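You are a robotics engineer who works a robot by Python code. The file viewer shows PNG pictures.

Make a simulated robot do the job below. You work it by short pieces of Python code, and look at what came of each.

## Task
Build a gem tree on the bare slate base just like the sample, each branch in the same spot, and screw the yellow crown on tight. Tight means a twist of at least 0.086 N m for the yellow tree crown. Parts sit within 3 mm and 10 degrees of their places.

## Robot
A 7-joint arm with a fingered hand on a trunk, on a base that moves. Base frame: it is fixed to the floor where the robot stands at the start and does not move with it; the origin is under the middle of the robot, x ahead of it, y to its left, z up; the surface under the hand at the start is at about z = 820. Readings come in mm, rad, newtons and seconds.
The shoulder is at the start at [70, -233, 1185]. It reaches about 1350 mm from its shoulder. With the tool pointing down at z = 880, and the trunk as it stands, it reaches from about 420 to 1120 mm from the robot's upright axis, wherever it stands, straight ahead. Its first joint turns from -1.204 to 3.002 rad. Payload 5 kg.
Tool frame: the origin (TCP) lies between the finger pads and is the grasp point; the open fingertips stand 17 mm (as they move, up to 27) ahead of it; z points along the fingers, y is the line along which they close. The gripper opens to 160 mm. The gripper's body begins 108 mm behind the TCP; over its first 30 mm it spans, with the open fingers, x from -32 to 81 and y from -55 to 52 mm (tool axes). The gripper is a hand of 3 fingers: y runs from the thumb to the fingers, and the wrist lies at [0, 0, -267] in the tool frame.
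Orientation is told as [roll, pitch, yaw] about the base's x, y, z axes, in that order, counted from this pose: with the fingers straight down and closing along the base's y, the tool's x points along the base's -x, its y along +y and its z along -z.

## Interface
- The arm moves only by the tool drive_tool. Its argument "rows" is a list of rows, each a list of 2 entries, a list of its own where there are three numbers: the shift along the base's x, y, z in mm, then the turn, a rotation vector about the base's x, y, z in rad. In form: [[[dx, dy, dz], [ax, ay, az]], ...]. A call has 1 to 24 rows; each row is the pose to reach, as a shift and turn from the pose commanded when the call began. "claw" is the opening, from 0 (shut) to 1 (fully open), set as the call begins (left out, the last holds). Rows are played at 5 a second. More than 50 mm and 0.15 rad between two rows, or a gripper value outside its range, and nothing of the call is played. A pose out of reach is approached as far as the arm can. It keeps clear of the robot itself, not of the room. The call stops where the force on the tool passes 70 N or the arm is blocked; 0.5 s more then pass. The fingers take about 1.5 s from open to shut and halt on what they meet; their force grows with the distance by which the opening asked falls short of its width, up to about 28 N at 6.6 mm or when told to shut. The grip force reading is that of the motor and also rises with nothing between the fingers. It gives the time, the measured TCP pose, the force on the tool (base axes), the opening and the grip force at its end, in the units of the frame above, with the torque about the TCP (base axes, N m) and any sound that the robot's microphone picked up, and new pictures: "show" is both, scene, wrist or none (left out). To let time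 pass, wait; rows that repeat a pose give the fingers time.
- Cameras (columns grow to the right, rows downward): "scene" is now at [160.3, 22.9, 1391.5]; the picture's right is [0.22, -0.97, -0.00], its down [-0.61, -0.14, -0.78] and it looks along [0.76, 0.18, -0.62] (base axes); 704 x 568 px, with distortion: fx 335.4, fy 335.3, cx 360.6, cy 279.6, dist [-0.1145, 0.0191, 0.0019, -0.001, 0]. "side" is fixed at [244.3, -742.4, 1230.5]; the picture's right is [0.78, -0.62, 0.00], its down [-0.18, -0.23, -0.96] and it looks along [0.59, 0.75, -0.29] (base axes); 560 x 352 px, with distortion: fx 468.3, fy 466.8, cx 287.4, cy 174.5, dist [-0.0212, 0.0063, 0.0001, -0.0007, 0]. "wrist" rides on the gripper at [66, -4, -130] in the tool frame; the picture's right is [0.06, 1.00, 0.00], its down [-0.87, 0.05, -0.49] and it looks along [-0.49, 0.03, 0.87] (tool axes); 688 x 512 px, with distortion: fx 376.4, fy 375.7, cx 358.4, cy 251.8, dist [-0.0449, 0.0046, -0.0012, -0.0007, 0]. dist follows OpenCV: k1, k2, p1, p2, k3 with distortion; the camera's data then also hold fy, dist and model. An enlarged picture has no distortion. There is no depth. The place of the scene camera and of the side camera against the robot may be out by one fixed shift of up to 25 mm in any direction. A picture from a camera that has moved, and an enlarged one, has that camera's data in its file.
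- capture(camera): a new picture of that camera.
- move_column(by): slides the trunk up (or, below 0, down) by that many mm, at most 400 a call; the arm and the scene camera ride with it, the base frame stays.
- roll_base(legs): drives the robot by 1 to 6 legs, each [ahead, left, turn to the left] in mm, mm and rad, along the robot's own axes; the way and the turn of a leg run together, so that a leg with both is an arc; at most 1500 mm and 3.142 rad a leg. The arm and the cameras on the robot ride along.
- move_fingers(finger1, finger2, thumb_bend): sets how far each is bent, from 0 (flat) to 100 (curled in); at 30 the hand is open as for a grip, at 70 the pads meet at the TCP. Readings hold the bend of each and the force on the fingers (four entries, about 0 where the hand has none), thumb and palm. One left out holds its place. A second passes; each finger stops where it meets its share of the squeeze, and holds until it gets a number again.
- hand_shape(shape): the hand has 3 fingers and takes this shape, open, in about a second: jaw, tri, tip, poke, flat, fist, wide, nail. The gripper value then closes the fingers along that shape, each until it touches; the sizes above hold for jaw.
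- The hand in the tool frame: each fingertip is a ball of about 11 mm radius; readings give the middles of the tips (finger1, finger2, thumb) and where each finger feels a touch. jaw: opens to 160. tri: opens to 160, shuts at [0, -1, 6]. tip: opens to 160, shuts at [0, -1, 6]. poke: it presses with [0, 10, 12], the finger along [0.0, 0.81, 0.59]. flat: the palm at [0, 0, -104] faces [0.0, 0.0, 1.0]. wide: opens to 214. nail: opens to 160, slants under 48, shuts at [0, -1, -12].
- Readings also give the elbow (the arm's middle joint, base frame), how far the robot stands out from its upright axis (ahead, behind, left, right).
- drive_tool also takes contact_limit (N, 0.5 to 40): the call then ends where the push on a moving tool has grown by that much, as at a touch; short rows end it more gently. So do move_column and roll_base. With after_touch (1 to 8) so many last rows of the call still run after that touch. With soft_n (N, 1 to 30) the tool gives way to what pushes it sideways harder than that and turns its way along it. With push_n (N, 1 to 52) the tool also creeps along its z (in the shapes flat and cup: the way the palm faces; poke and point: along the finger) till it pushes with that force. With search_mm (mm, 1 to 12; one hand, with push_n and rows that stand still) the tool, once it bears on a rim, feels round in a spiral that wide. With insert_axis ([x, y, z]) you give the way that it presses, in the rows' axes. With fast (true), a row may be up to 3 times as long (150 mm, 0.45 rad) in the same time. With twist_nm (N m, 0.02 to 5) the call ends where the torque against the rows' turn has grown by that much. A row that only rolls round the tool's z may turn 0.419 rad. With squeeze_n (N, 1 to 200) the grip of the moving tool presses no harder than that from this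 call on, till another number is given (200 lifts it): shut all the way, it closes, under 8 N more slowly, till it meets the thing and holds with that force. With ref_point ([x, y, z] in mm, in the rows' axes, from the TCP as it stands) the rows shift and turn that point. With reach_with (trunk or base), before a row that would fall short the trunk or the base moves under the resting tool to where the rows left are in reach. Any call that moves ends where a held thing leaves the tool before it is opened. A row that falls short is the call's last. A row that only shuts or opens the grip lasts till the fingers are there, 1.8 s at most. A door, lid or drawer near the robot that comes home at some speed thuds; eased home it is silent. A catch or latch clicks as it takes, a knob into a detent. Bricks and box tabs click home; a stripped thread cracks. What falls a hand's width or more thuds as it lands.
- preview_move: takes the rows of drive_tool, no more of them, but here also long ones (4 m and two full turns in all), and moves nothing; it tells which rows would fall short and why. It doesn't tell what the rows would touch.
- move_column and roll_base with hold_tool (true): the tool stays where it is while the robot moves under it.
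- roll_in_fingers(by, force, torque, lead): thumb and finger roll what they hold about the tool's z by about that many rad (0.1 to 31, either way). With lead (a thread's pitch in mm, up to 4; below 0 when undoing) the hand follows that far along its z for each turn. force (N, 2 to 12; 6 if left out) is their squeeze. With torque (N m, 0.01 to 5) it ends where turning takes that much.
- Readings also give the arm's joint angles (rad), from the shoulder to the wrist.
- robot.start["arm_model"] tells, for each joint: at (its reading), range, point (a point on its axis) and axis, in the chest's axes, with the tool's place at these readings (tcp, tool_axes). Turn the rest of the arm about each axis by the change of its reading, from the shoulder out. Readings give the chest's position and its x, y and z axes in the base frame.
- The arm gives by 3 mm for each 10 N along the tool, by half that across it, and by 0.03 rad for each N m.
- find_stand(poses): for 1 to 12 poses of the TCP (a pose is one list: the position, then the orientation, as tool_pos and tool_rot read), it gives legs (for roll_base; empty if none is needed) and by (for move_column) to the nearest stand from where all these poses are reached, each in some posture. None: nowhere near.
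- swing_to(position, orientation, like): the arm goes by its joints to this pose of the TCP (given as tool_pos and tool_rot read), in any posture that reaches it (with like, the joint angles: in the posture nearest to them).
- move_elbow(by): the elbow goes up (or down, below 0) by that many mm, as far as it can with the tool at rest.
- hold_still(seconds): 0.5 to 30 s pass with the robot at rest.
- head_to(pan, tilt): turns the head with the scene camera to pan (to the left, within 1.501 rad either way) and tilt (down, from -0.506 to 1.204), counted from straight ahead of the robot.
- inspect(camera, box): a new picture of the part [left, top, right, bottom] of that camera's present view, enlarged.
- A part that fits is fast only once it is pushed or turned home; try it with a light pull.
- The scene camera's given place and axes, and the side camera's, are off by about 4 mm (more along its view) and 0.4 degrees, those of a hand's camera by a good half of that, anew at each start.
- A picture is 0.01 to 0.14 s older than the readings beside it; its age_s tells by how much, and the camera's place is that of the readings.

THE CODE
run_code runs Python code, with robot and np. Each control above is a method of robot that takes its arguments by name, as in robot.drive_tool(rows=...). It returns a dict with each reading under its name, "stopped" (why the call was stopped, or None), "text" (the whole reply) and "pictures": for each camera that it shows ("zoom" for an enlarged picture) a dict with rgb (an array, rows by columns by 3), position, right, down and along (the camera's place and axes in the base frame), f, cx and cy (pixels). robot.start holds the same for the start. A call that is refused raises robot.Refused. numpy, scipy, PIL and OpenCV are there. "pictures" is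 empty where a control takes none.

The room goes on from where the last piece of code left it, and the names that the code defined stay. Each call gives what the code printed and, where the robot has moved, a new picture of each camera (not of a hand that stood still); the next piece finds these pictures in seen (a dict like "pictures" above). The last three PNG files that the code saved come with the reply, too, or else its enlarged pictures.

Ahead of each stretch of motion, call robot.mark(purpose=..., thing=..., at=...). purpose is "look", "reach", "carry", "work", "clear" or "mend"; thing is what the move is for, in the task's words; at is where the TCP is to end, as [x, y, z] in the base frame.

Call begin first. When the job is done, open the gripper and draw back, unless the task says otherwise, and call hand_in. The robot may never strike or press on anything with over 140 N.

Request:
begin()

```text
The code runs in /workdir/runs/start0.
clock: 0.0
tool_pos: [648.4, 245.5, 1101.9]
tool_rot: [0.0, 0.002, 0.0]
ft_force: [0.5, 0.5, -0.2]
torque: [0.01, 0.01, 0.0]
opening: 159.8
gripper_force: 0.0
shape: jaw
bend: [30.0, 30.0, 30.0]
finger forces: [0.0, 0.0, 0.0, 0.0, 0.1, 0.1]
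fingertips: [[15.5, 89.7, 7.6], [-15.4, 90.7, 6.9], [-0.1, -92.3, 5.2]]
joint angles: [2.119, -0.031, -1.667, 1.564, -1.461, 0.545, 1.6]
elbow: [550.1, -177.6, 1474.7]
trunk travel left (down, up): [-575.0, 365.0]
robot x, y, heading: [-1.3, 0.1, -0.002]
stands out: [702.0, 280.0, 348.0, 305.0]
chest position: [5.5, -1.6, 1184.4]
chest axes: [[1.0, 0.0, -0.0045], [0.0, 1.0, 0.0008], [0.0045, -0.0008, 1.0]]
head pan, tilt: [0.227, 0.668]
at 0 s; pictures: scene, wrist, side
```

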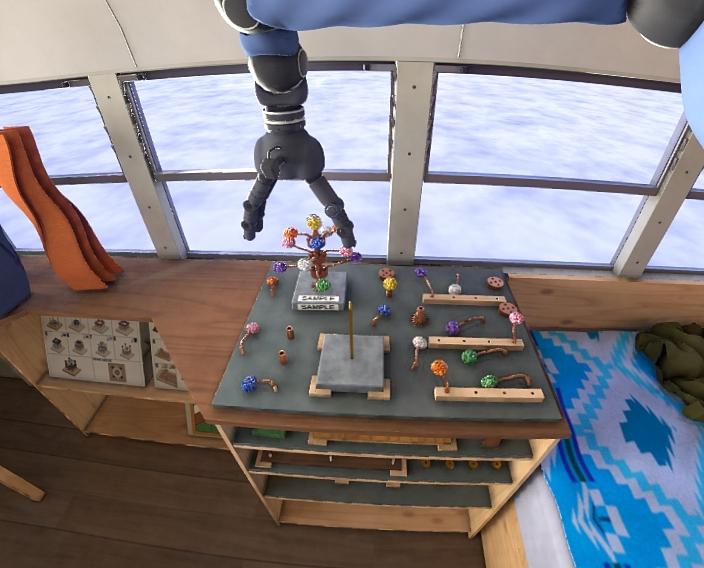

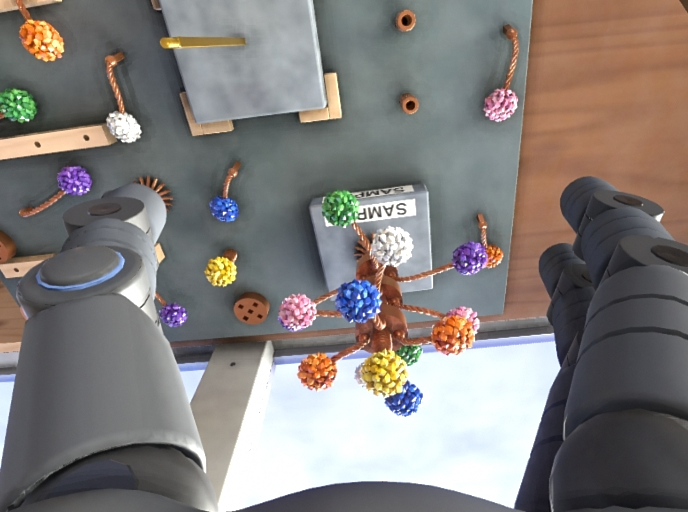

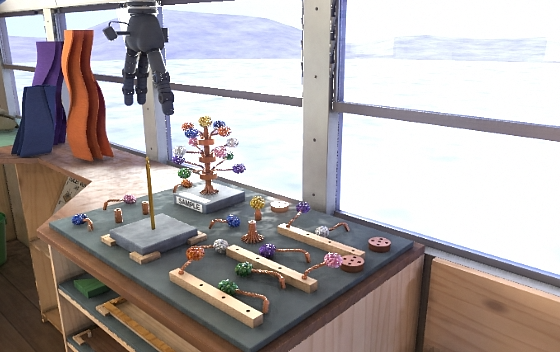

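```python
from PIL import Image
import cv2, os
print(robot.start.keys())
for k,v in robot.start['pictures'].items():
    print(k,{a:(b if a!='rgb' else b.shape) for a,b in v.items()})
print(robot.start['arm_model'])
def save(p,name):
    Image.fromarray(p['rgb']).save(name)
Z={}
def zoom(cam,box,name):
    r=robot.inspect(camera=cam,box=box)
    p=r['pictures']['zoom']
    Z[name]=p
    save(p,name+'.png')
    return p
p=zoom('scene',[200,200,580,440],'s_all')
print({a:(b if a!='rgb' else b.shape) for a,b in p.items()})
p=zoom('side',[150,105,270,225],'side_sample')
p=zoom('scene',[260,205,375,320],'s_sample')
```

```text
dict_keys(['stopped', 'text', 'clock', 'tool_pos', 'tool_rot', 'ft_force', 'torque', 'opening', 'gripper_force', 'shape', 'bend', 'finger forces', 'fingertips', 'joint angles', 'elbow', 'trunk travel left (down, up)', 'robot x, y, heading', 'stands out', 'chest position', 'chest axes', 'head pan, tilt', 'pictures', 'arm_model'])
scene {'position': array([ 160.3,   22.9, 1391.5]), 'right': array([ 0.2246, -0.9745, -0.0018]), 'down': array([-0.607 , -0.1384, -0.7826]), 'along': array([ 0.7623,  0.1768, -0.6226]), 'f': 335.4, 'cx': 360.6, 'cy': 279.6, 'fy': 335.3, 'dist': array([-0.1145,  0.0191,  0.0019, -0.001 ,  0.    ]), 'model': 'radial', 'age_s': 0.022, 'rgb': (568, 704, 3)}
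wrist {'position': array([ 582.2,  241.7, 1233.9]), 'right': array([-6.190e-02,  9.981e-01,  9.000e-04]), 'down': array([0.8695, 0.0535, 0.4911]), 'along': array([ 0.4902,  0.0312, -0.8711]), 'f': 376.4, 'cx': 358.4, 'cy': 251.8, 'fy': 375.7, 'dist': array([-0.0449,  0.0046, -0.0012, -0.0007,  0.    ]), 'model': 'radial', 'age_s': 0.017, 'rgb': (512, 688, 3)}
side {'position': array([ 244.3, -742.4, 1230.5]), 'right': array([ 0.7847, -0.6199,  0.    ]), 'down': array([-0.1794, -0.227 , -0.9572]), 'along': array([ 0.5934,  0.7511, -0.2893]), 'f': 468.3, 'cx': 287.4, 'cy': 174.5, 'fy': 466.8, 'dist': array([-0.0212,  0.0063,  0.0001, -0.0007,  0.    ]), 'model': 'radial', 'age_s': 0.097, 'rgb': (352, 560, 3)}
{'at': [2.11918, -0.03194, -1.66609, 1.56469, -1.46067, 0.54542, 1.60047], 'range': [[-1.15192, 2.96706], [-0.40143, 2.56563], [-2.56563, 2.56563], [0.03491, 2.51327], [-1.46608, 1.46608], [-2.00713, 2.00713], [-3.00197, 3.00197]], 'point': [[64.6, -144.3, 0.9], [64.6, -232.3, 1.0], [207.9, -226.9, 89.4], [543.2, -176.7, 292.1], [587.2, 246.4, 271.5], [636.7, 247.7, 191.4], [637.1, 247.7, 136.4]], 'axis': [[0.0, -1.0, 0.0008], [0.5252, -0.0007, -0.851], [0.8506, 0.0323, 0.5249], [-0.5254, 0.0957, 0.8455], [0.8504, 0.0262, 0.5255], [-0.0297, 0.9996, -0.0017], [0.0079, -0.0014, -1.0]], 'slides': [False, False, False, False, False, False, False], 'tcp': [638.8, 247.4, -75.3], 'tool_axes': [[-1.0, -0.0001, -0.0079], [-0.0001, 1.0, -0.0014], [0.0079, -0.0014, -1.0]]}
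{'position': array([ 160.3,   22.9, 1391.5]), 'right': array([ 0.2246, -0.9745, -0.0018]), 'down': array([-0.607 , -0.1384, -0.7826]), 'along': array([ 0.7623,  0.1768, -0.6226]), 'f': 580.6, 'cx': 292.3, 'cy': 208.4, 'age_s': 0.022, 'rgb': (570, 704, 3)}
at 0 s; pictures: s_all.png, side_sample.png, s_sample.png
```

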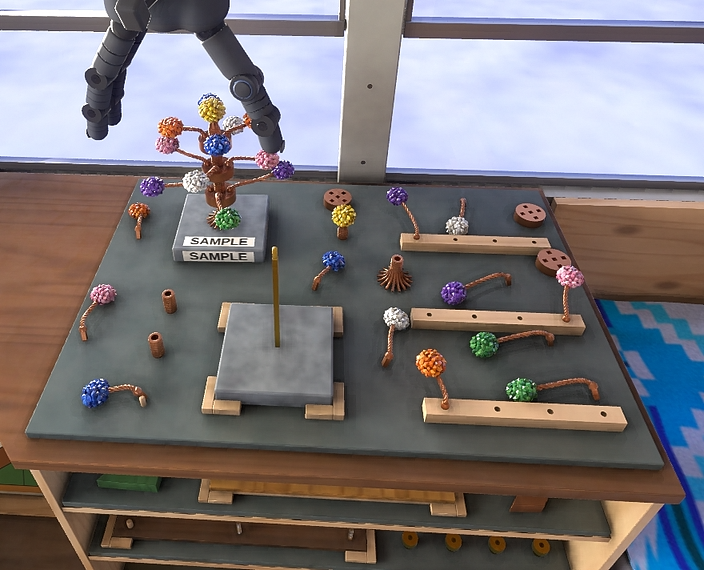

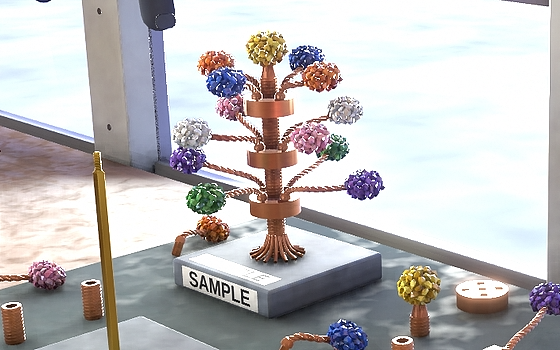

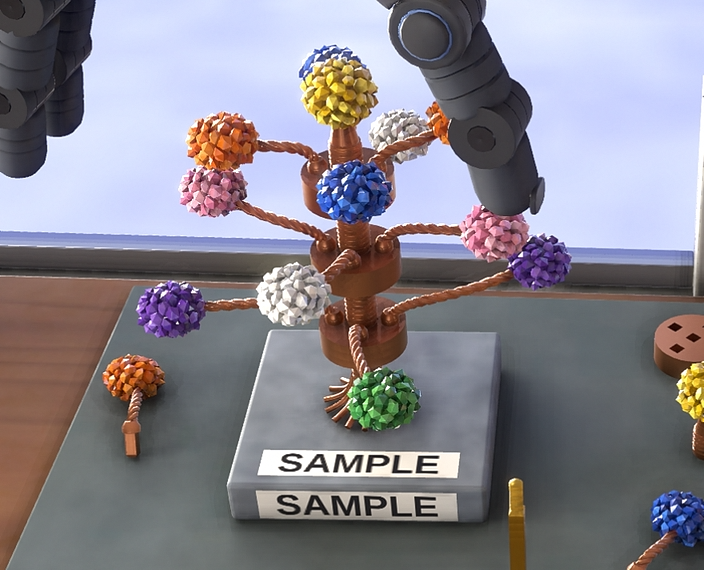

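```python
p=zoom('scene',[360,255,480,350],'s_a')
p=zoom('scene',[440,255,560,350],'s_b')
p=zoom('scene',[400,325,555,420],'s_c')
```

```text
at 0 s; pictures: s_a.png, s_b.png, s_c.png
```

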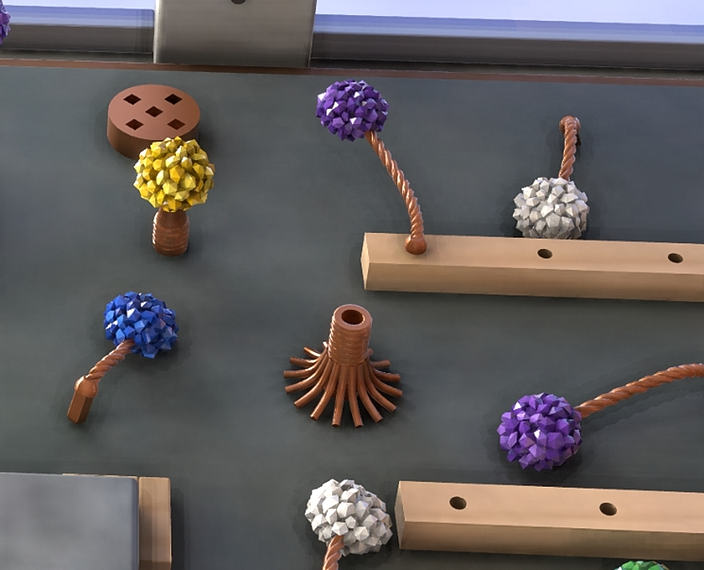

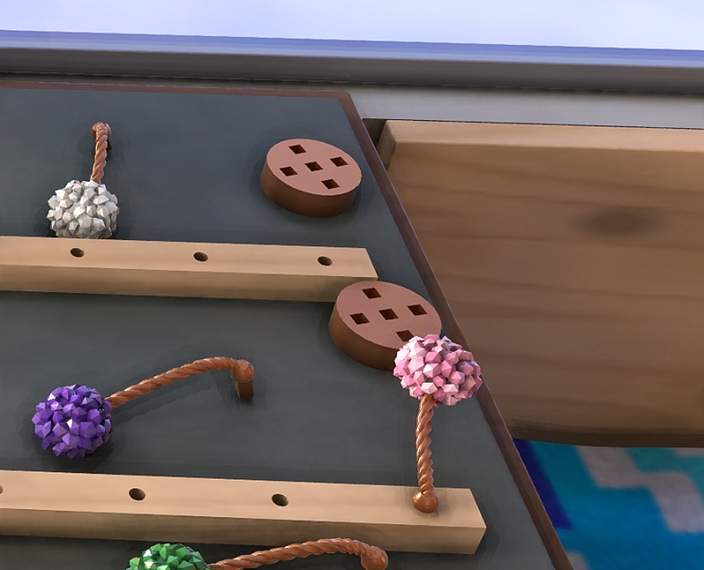

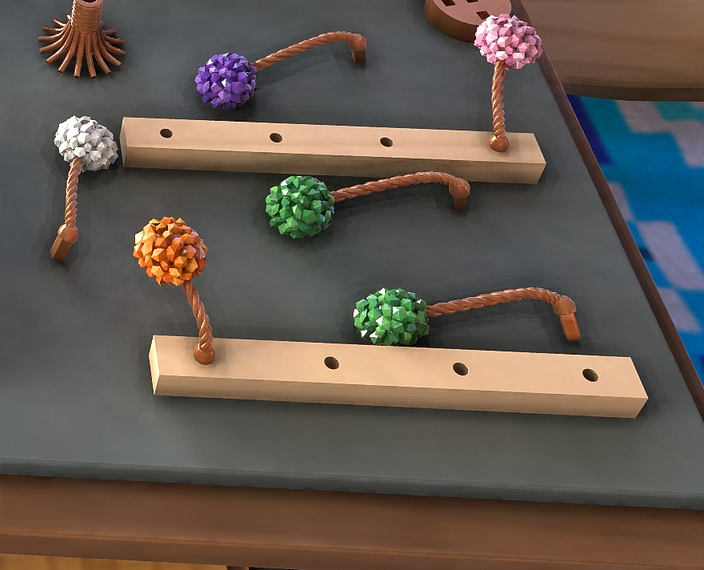

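```python
p=zoom('scene',[220,310,335,405],'s_d')
p=zoom('scene',[295,295,410,405],'s_e')
p=zoom('wrist',[270,175,510,425],'w_sample')
```

```text
at 0 s; pictures: s_d.png, s_e.png, w_sample.png
```

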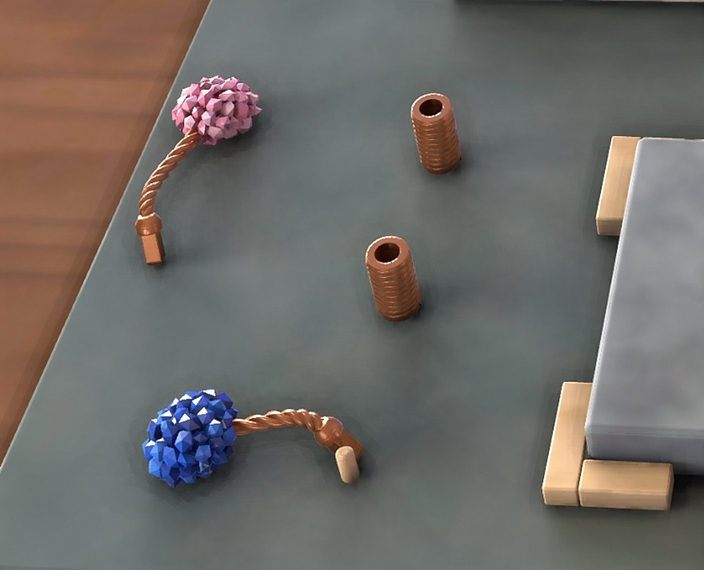

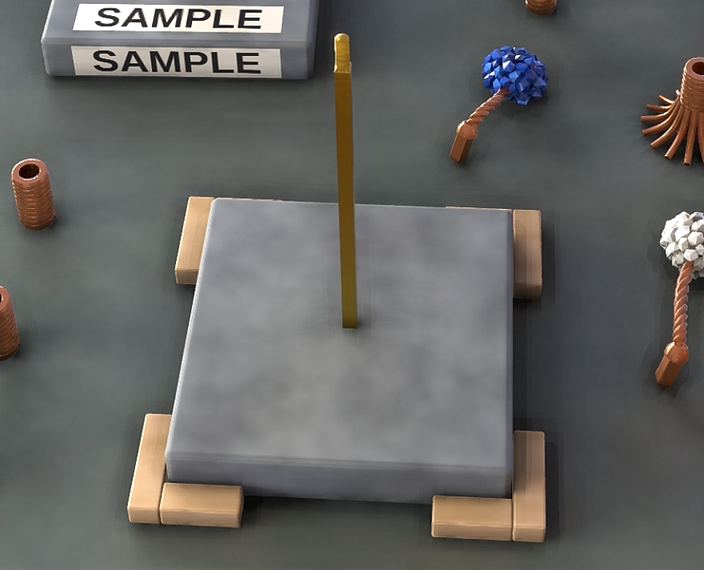

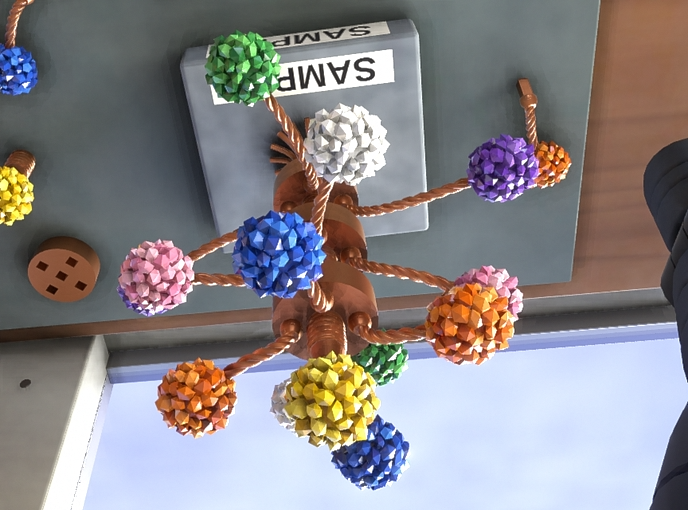

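```python
p=zoom('side',[60,150,200,270],'d_a')
p=zoom('side',[160,225,300,335],'d_b')
p=zoom('side',[265,185,405,300],'d_c')
```

```text
at 0 s; pictures: d_a.png, d_b.png, d_c.png
```

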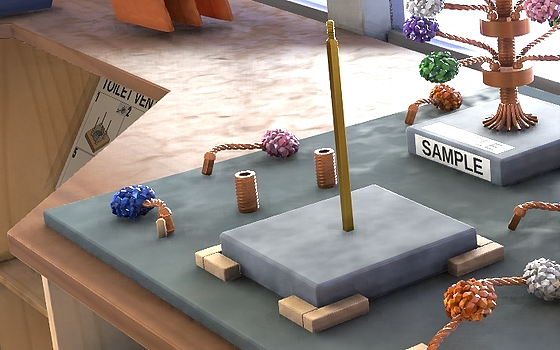

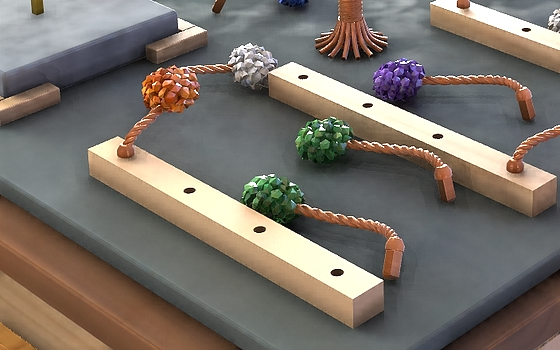

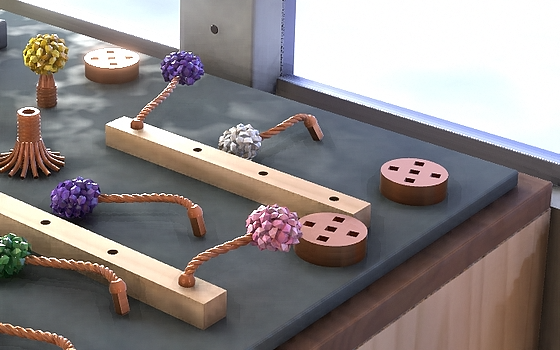

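```python
from PIL import ImageDraw
from scipy.spatial.transform import Rotation as Rot
from scipy.optimize import least_squares
np.set_printoptions(precision=3,suppress=True,linewidth=160)
def camR(p): return np.array([p['right'],p['down'],p['along']],float)
def proj(p,X):
    X=np.atleast_2d(np.array(X,float))
    c=(X-p['position'])@camR(p).T
    x=c[:,0]/c[:,2]; y=c[:,1]/c[:,2]
    if 'dist' in p and p['dist'] is not None:
        k1,k2,p1,p2,k3=p['dist']; r2=x*x+y*y
        s=1+k1*r2+k2*r2**2+k3*r2**3
        x,y=x*s+2*p1*x*y+p2*(r2+2*x*x), y*s+p1*(r2+2*y*y)+2*p2*x*y
    return np.c_[x*p['f']+p['cx'],y*p.get('fy',p['f'])+p['cy']]
def ray(p,uv):
    x=(uv[0]-p['cx'])/p['f']; y=(uv[1]-p['cy'])/p.get('fy',p['f'])
    if 'dist' in p and p['dist'] is not None:
        x,y=cv2.undistortPointsIter(np.array([[[x,y]]],float),np.eye(3),np.array(p['dist'],float),None,None,(3,50,1e-10))[0,0]
    d=np.linalg.solve(camR(p),np.array([x,y,1.0])); return np.array(p['position'],float),d/np.linalg.norm(d)
def onz(p,uv,z):
    o,d=ray(p,uv); return o+d*(z-o[2])/d[2]
def tri(obs):
    A=np.zeros((3,3));b=np.zeros(3);rs=[ray(p,uv) for p,uv in obs]
    for o,d in rs:
        M=np.eye(3)-np.outer(d,d);A+=M;b+=M@o
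    X=np.linalg.solve(A,b)
    return X,np.array([np.linalg.norm(np.cross(X-o,d)) for o,d in rs])
S0=robot.start['pictures']
print('rod tip',tri([(Z['s_e'],(341,35)),(Z['d_a'],(330,21)),(S0['wrist'],(161,43))]))
print('rod foot',tri([(Z['s_e'],(350,324)),(Z['d_a'],(348,229)),(S0['wrist'],(243,41))]))
print('crown sample',tri([(Z['s_sample'],(339,92)),(Z['side_sample'],(267,48)),(Z['w_sample'],(332,400))]))
print('crown',tri([(Z['s_a'],(174,174)),(Z['d_c'],(45,53)),(S0['wrist'],(221,271))]))
p=zoom('wrist',[130,140,290,340],'w_a')
p=zoom('wrist',[380,0,540,130],'w_b')
p=zoom('wrist',[0,0,200,230],'w_c')
```

```text
rod tip (array([584.315, 135.797, 995.26 ]), array([4.657, 1.565, 5.972]))
rod foot (array([583.813, 137.531, 838.619]), array([3.307, 1.371, 3.853]))
crown sample (array([ 796.843,  277.464, 1024.075]), array([4.945, 3.651, 8.211]))
crown (array([823.012,  97.436, 856.353]), array([4.445, 2.854, 7.138]))
at 0 s; pictures: w_a.png, w_b.png, w_c.png
```

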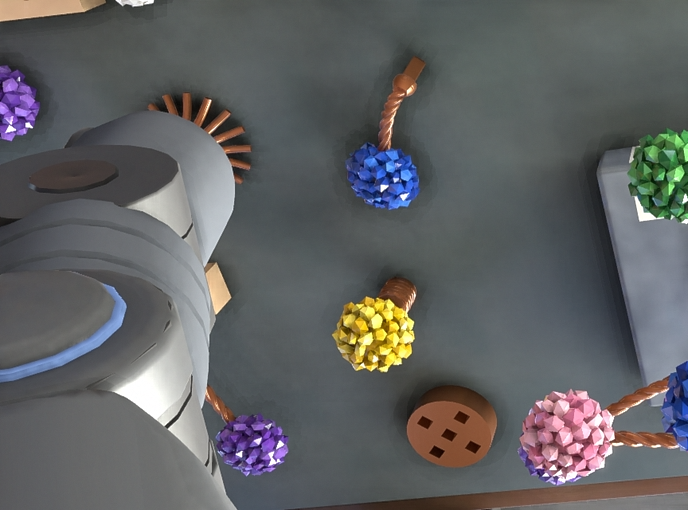

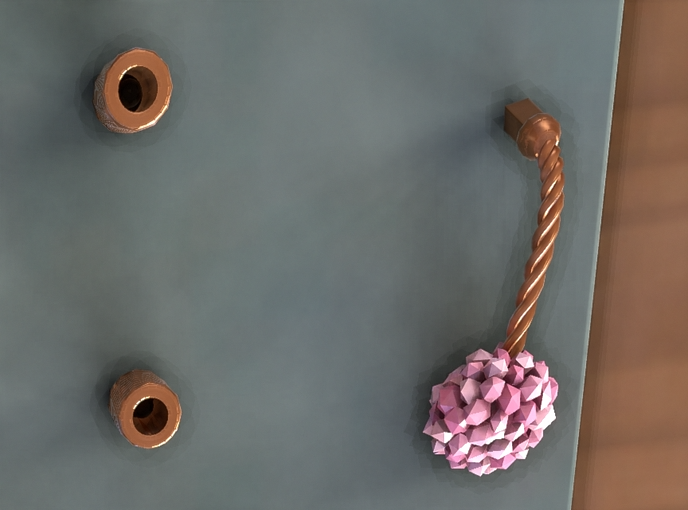

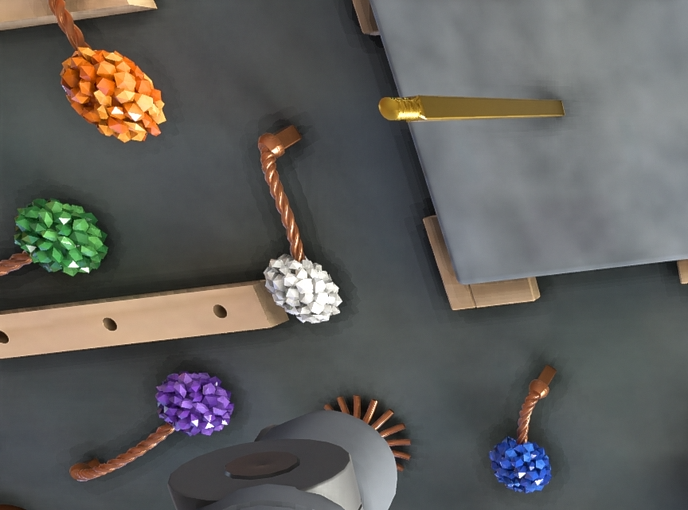

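```python
import time,pickle
def mosaic(cam,base,box,zoomf=6.0):
    H,W=base['rgb'].shape[:2]
    F=base['f']*zoomf
    tw,th=W/zoomf,H/zoomf
    l,t,r,b=box
    # extents in undistorted coords
    def nrm(u,v):
        o,d=ray(base,(u,v)); c=camR(base)@d; return c[:2]/c[2]
    cs=np.array([nrm(u,v) for u in (l,(l+r)/2,r) for v in (t,(t+b)/2,b)])
    mn=cs.min(0);mx=cs.max(0)
    OW,OH=int((mx[0]-mn[0])*F),int((mx[1]-mn[1])*F)
    cx,cy=-mn[0]*F,-mn[1]*F
    acc=np.zeros((OH,OW,3),np.float32);wt=np.zeros((OH,OW),np.float32)
    nx=max(1,int(np.ceil((r-l-tw)/(tw*0.85)))+1);ny=max(1,int(np.ceil((b-t-th)/(th*0.85)))+1)
    for u in np.linspace(l,max(l,r-tw),nx):
        for v in np.linspace(t,max(t,b-th),ny):
            p=robot.inspect(camera=cam,box=[int(u),int(v),min(W,int(u+tw)),min(H,int(v+th))])['pictures']['zoom']
            s=F/p['f']
            M=np.array([[s,0,cx-s*p['cx']],[0,s,cy-s*p['cy']]])
            h,w=p['rgb'].shape[:2]
            ww=np.minimum.outer(np.minimum(np.arange(h)+1,h-np.arange(h)),np.minimum(np.arange(w)+1,w-np.arange(w))).astype(np.float32)**2
            im=cv2.warpAffine(p['rgb'].astype(np.float32),M,(OW,OH),flags=cv2.INTER_LINEAR,borderMode=cv2.BORDER_REPLICATE)
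            w2=cv2.warpAffine(ww,M,(OW,OH),flags=cv2.INTER_LINEAR)
            acc+=im*w2[...,None];wt+=w2
    out={k:p[k] for k in ('position','right','down','along')}
    out.update(f=F,cx=cx,cy=cy,rgb=(acc/np.maximum(wt,1e-6)[...,None]).clip(0,255).astype(np.uint8))
    return out
t0=time.time()
M0={}
M0['scene']=mosaic('scene',S0['scene'],[205,140,575,430])
print(time.time()-t0)
M0['side']=mosaic('side',S0['side'],[55,40,425,340])
M0['wrist']=mosaic('wrist',S0['wrist'],[0,0,630,430],4.0)
print(time.time()-t0)
for k,v in M0.items():
    save(v,'m0_'+k+'.png');print(k,v['rgb'].shape)
print(os.getcwd())
```

```text
27.008201360702515
93.84285712242126
scene (1874, 2365, 3)
side (1816, 2232, 3)
wrist (1817, 2648, 3)
/workdir/runs/start0
at 0 s; pictures: none, as the robot has not moved
```

```python
pickle.dump((M0,Z,S0),open('m0.pkl','wb'))
print(os.listdir('.'))
```

```text
['now.json', 'd_c.png', '.link', 's_all.png', 'w_sample.png', 'm0.pkl', '.new', 's_e.png', '.mark', 'd_b.png', '.shown', 's_d.png', 'side_sample.png', 'm0_side.png', 's_b.png', 's_a.png', 'm0_scene.png', 'printed.txt', 'm0_wrist.png', 'w_c.png', 'pics', 's_sample.png', 'd_a.png', 'w_b.png', 's_c.png', 'w_a.png']
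at 0 s; pictures: none, as the robot has not moved
```

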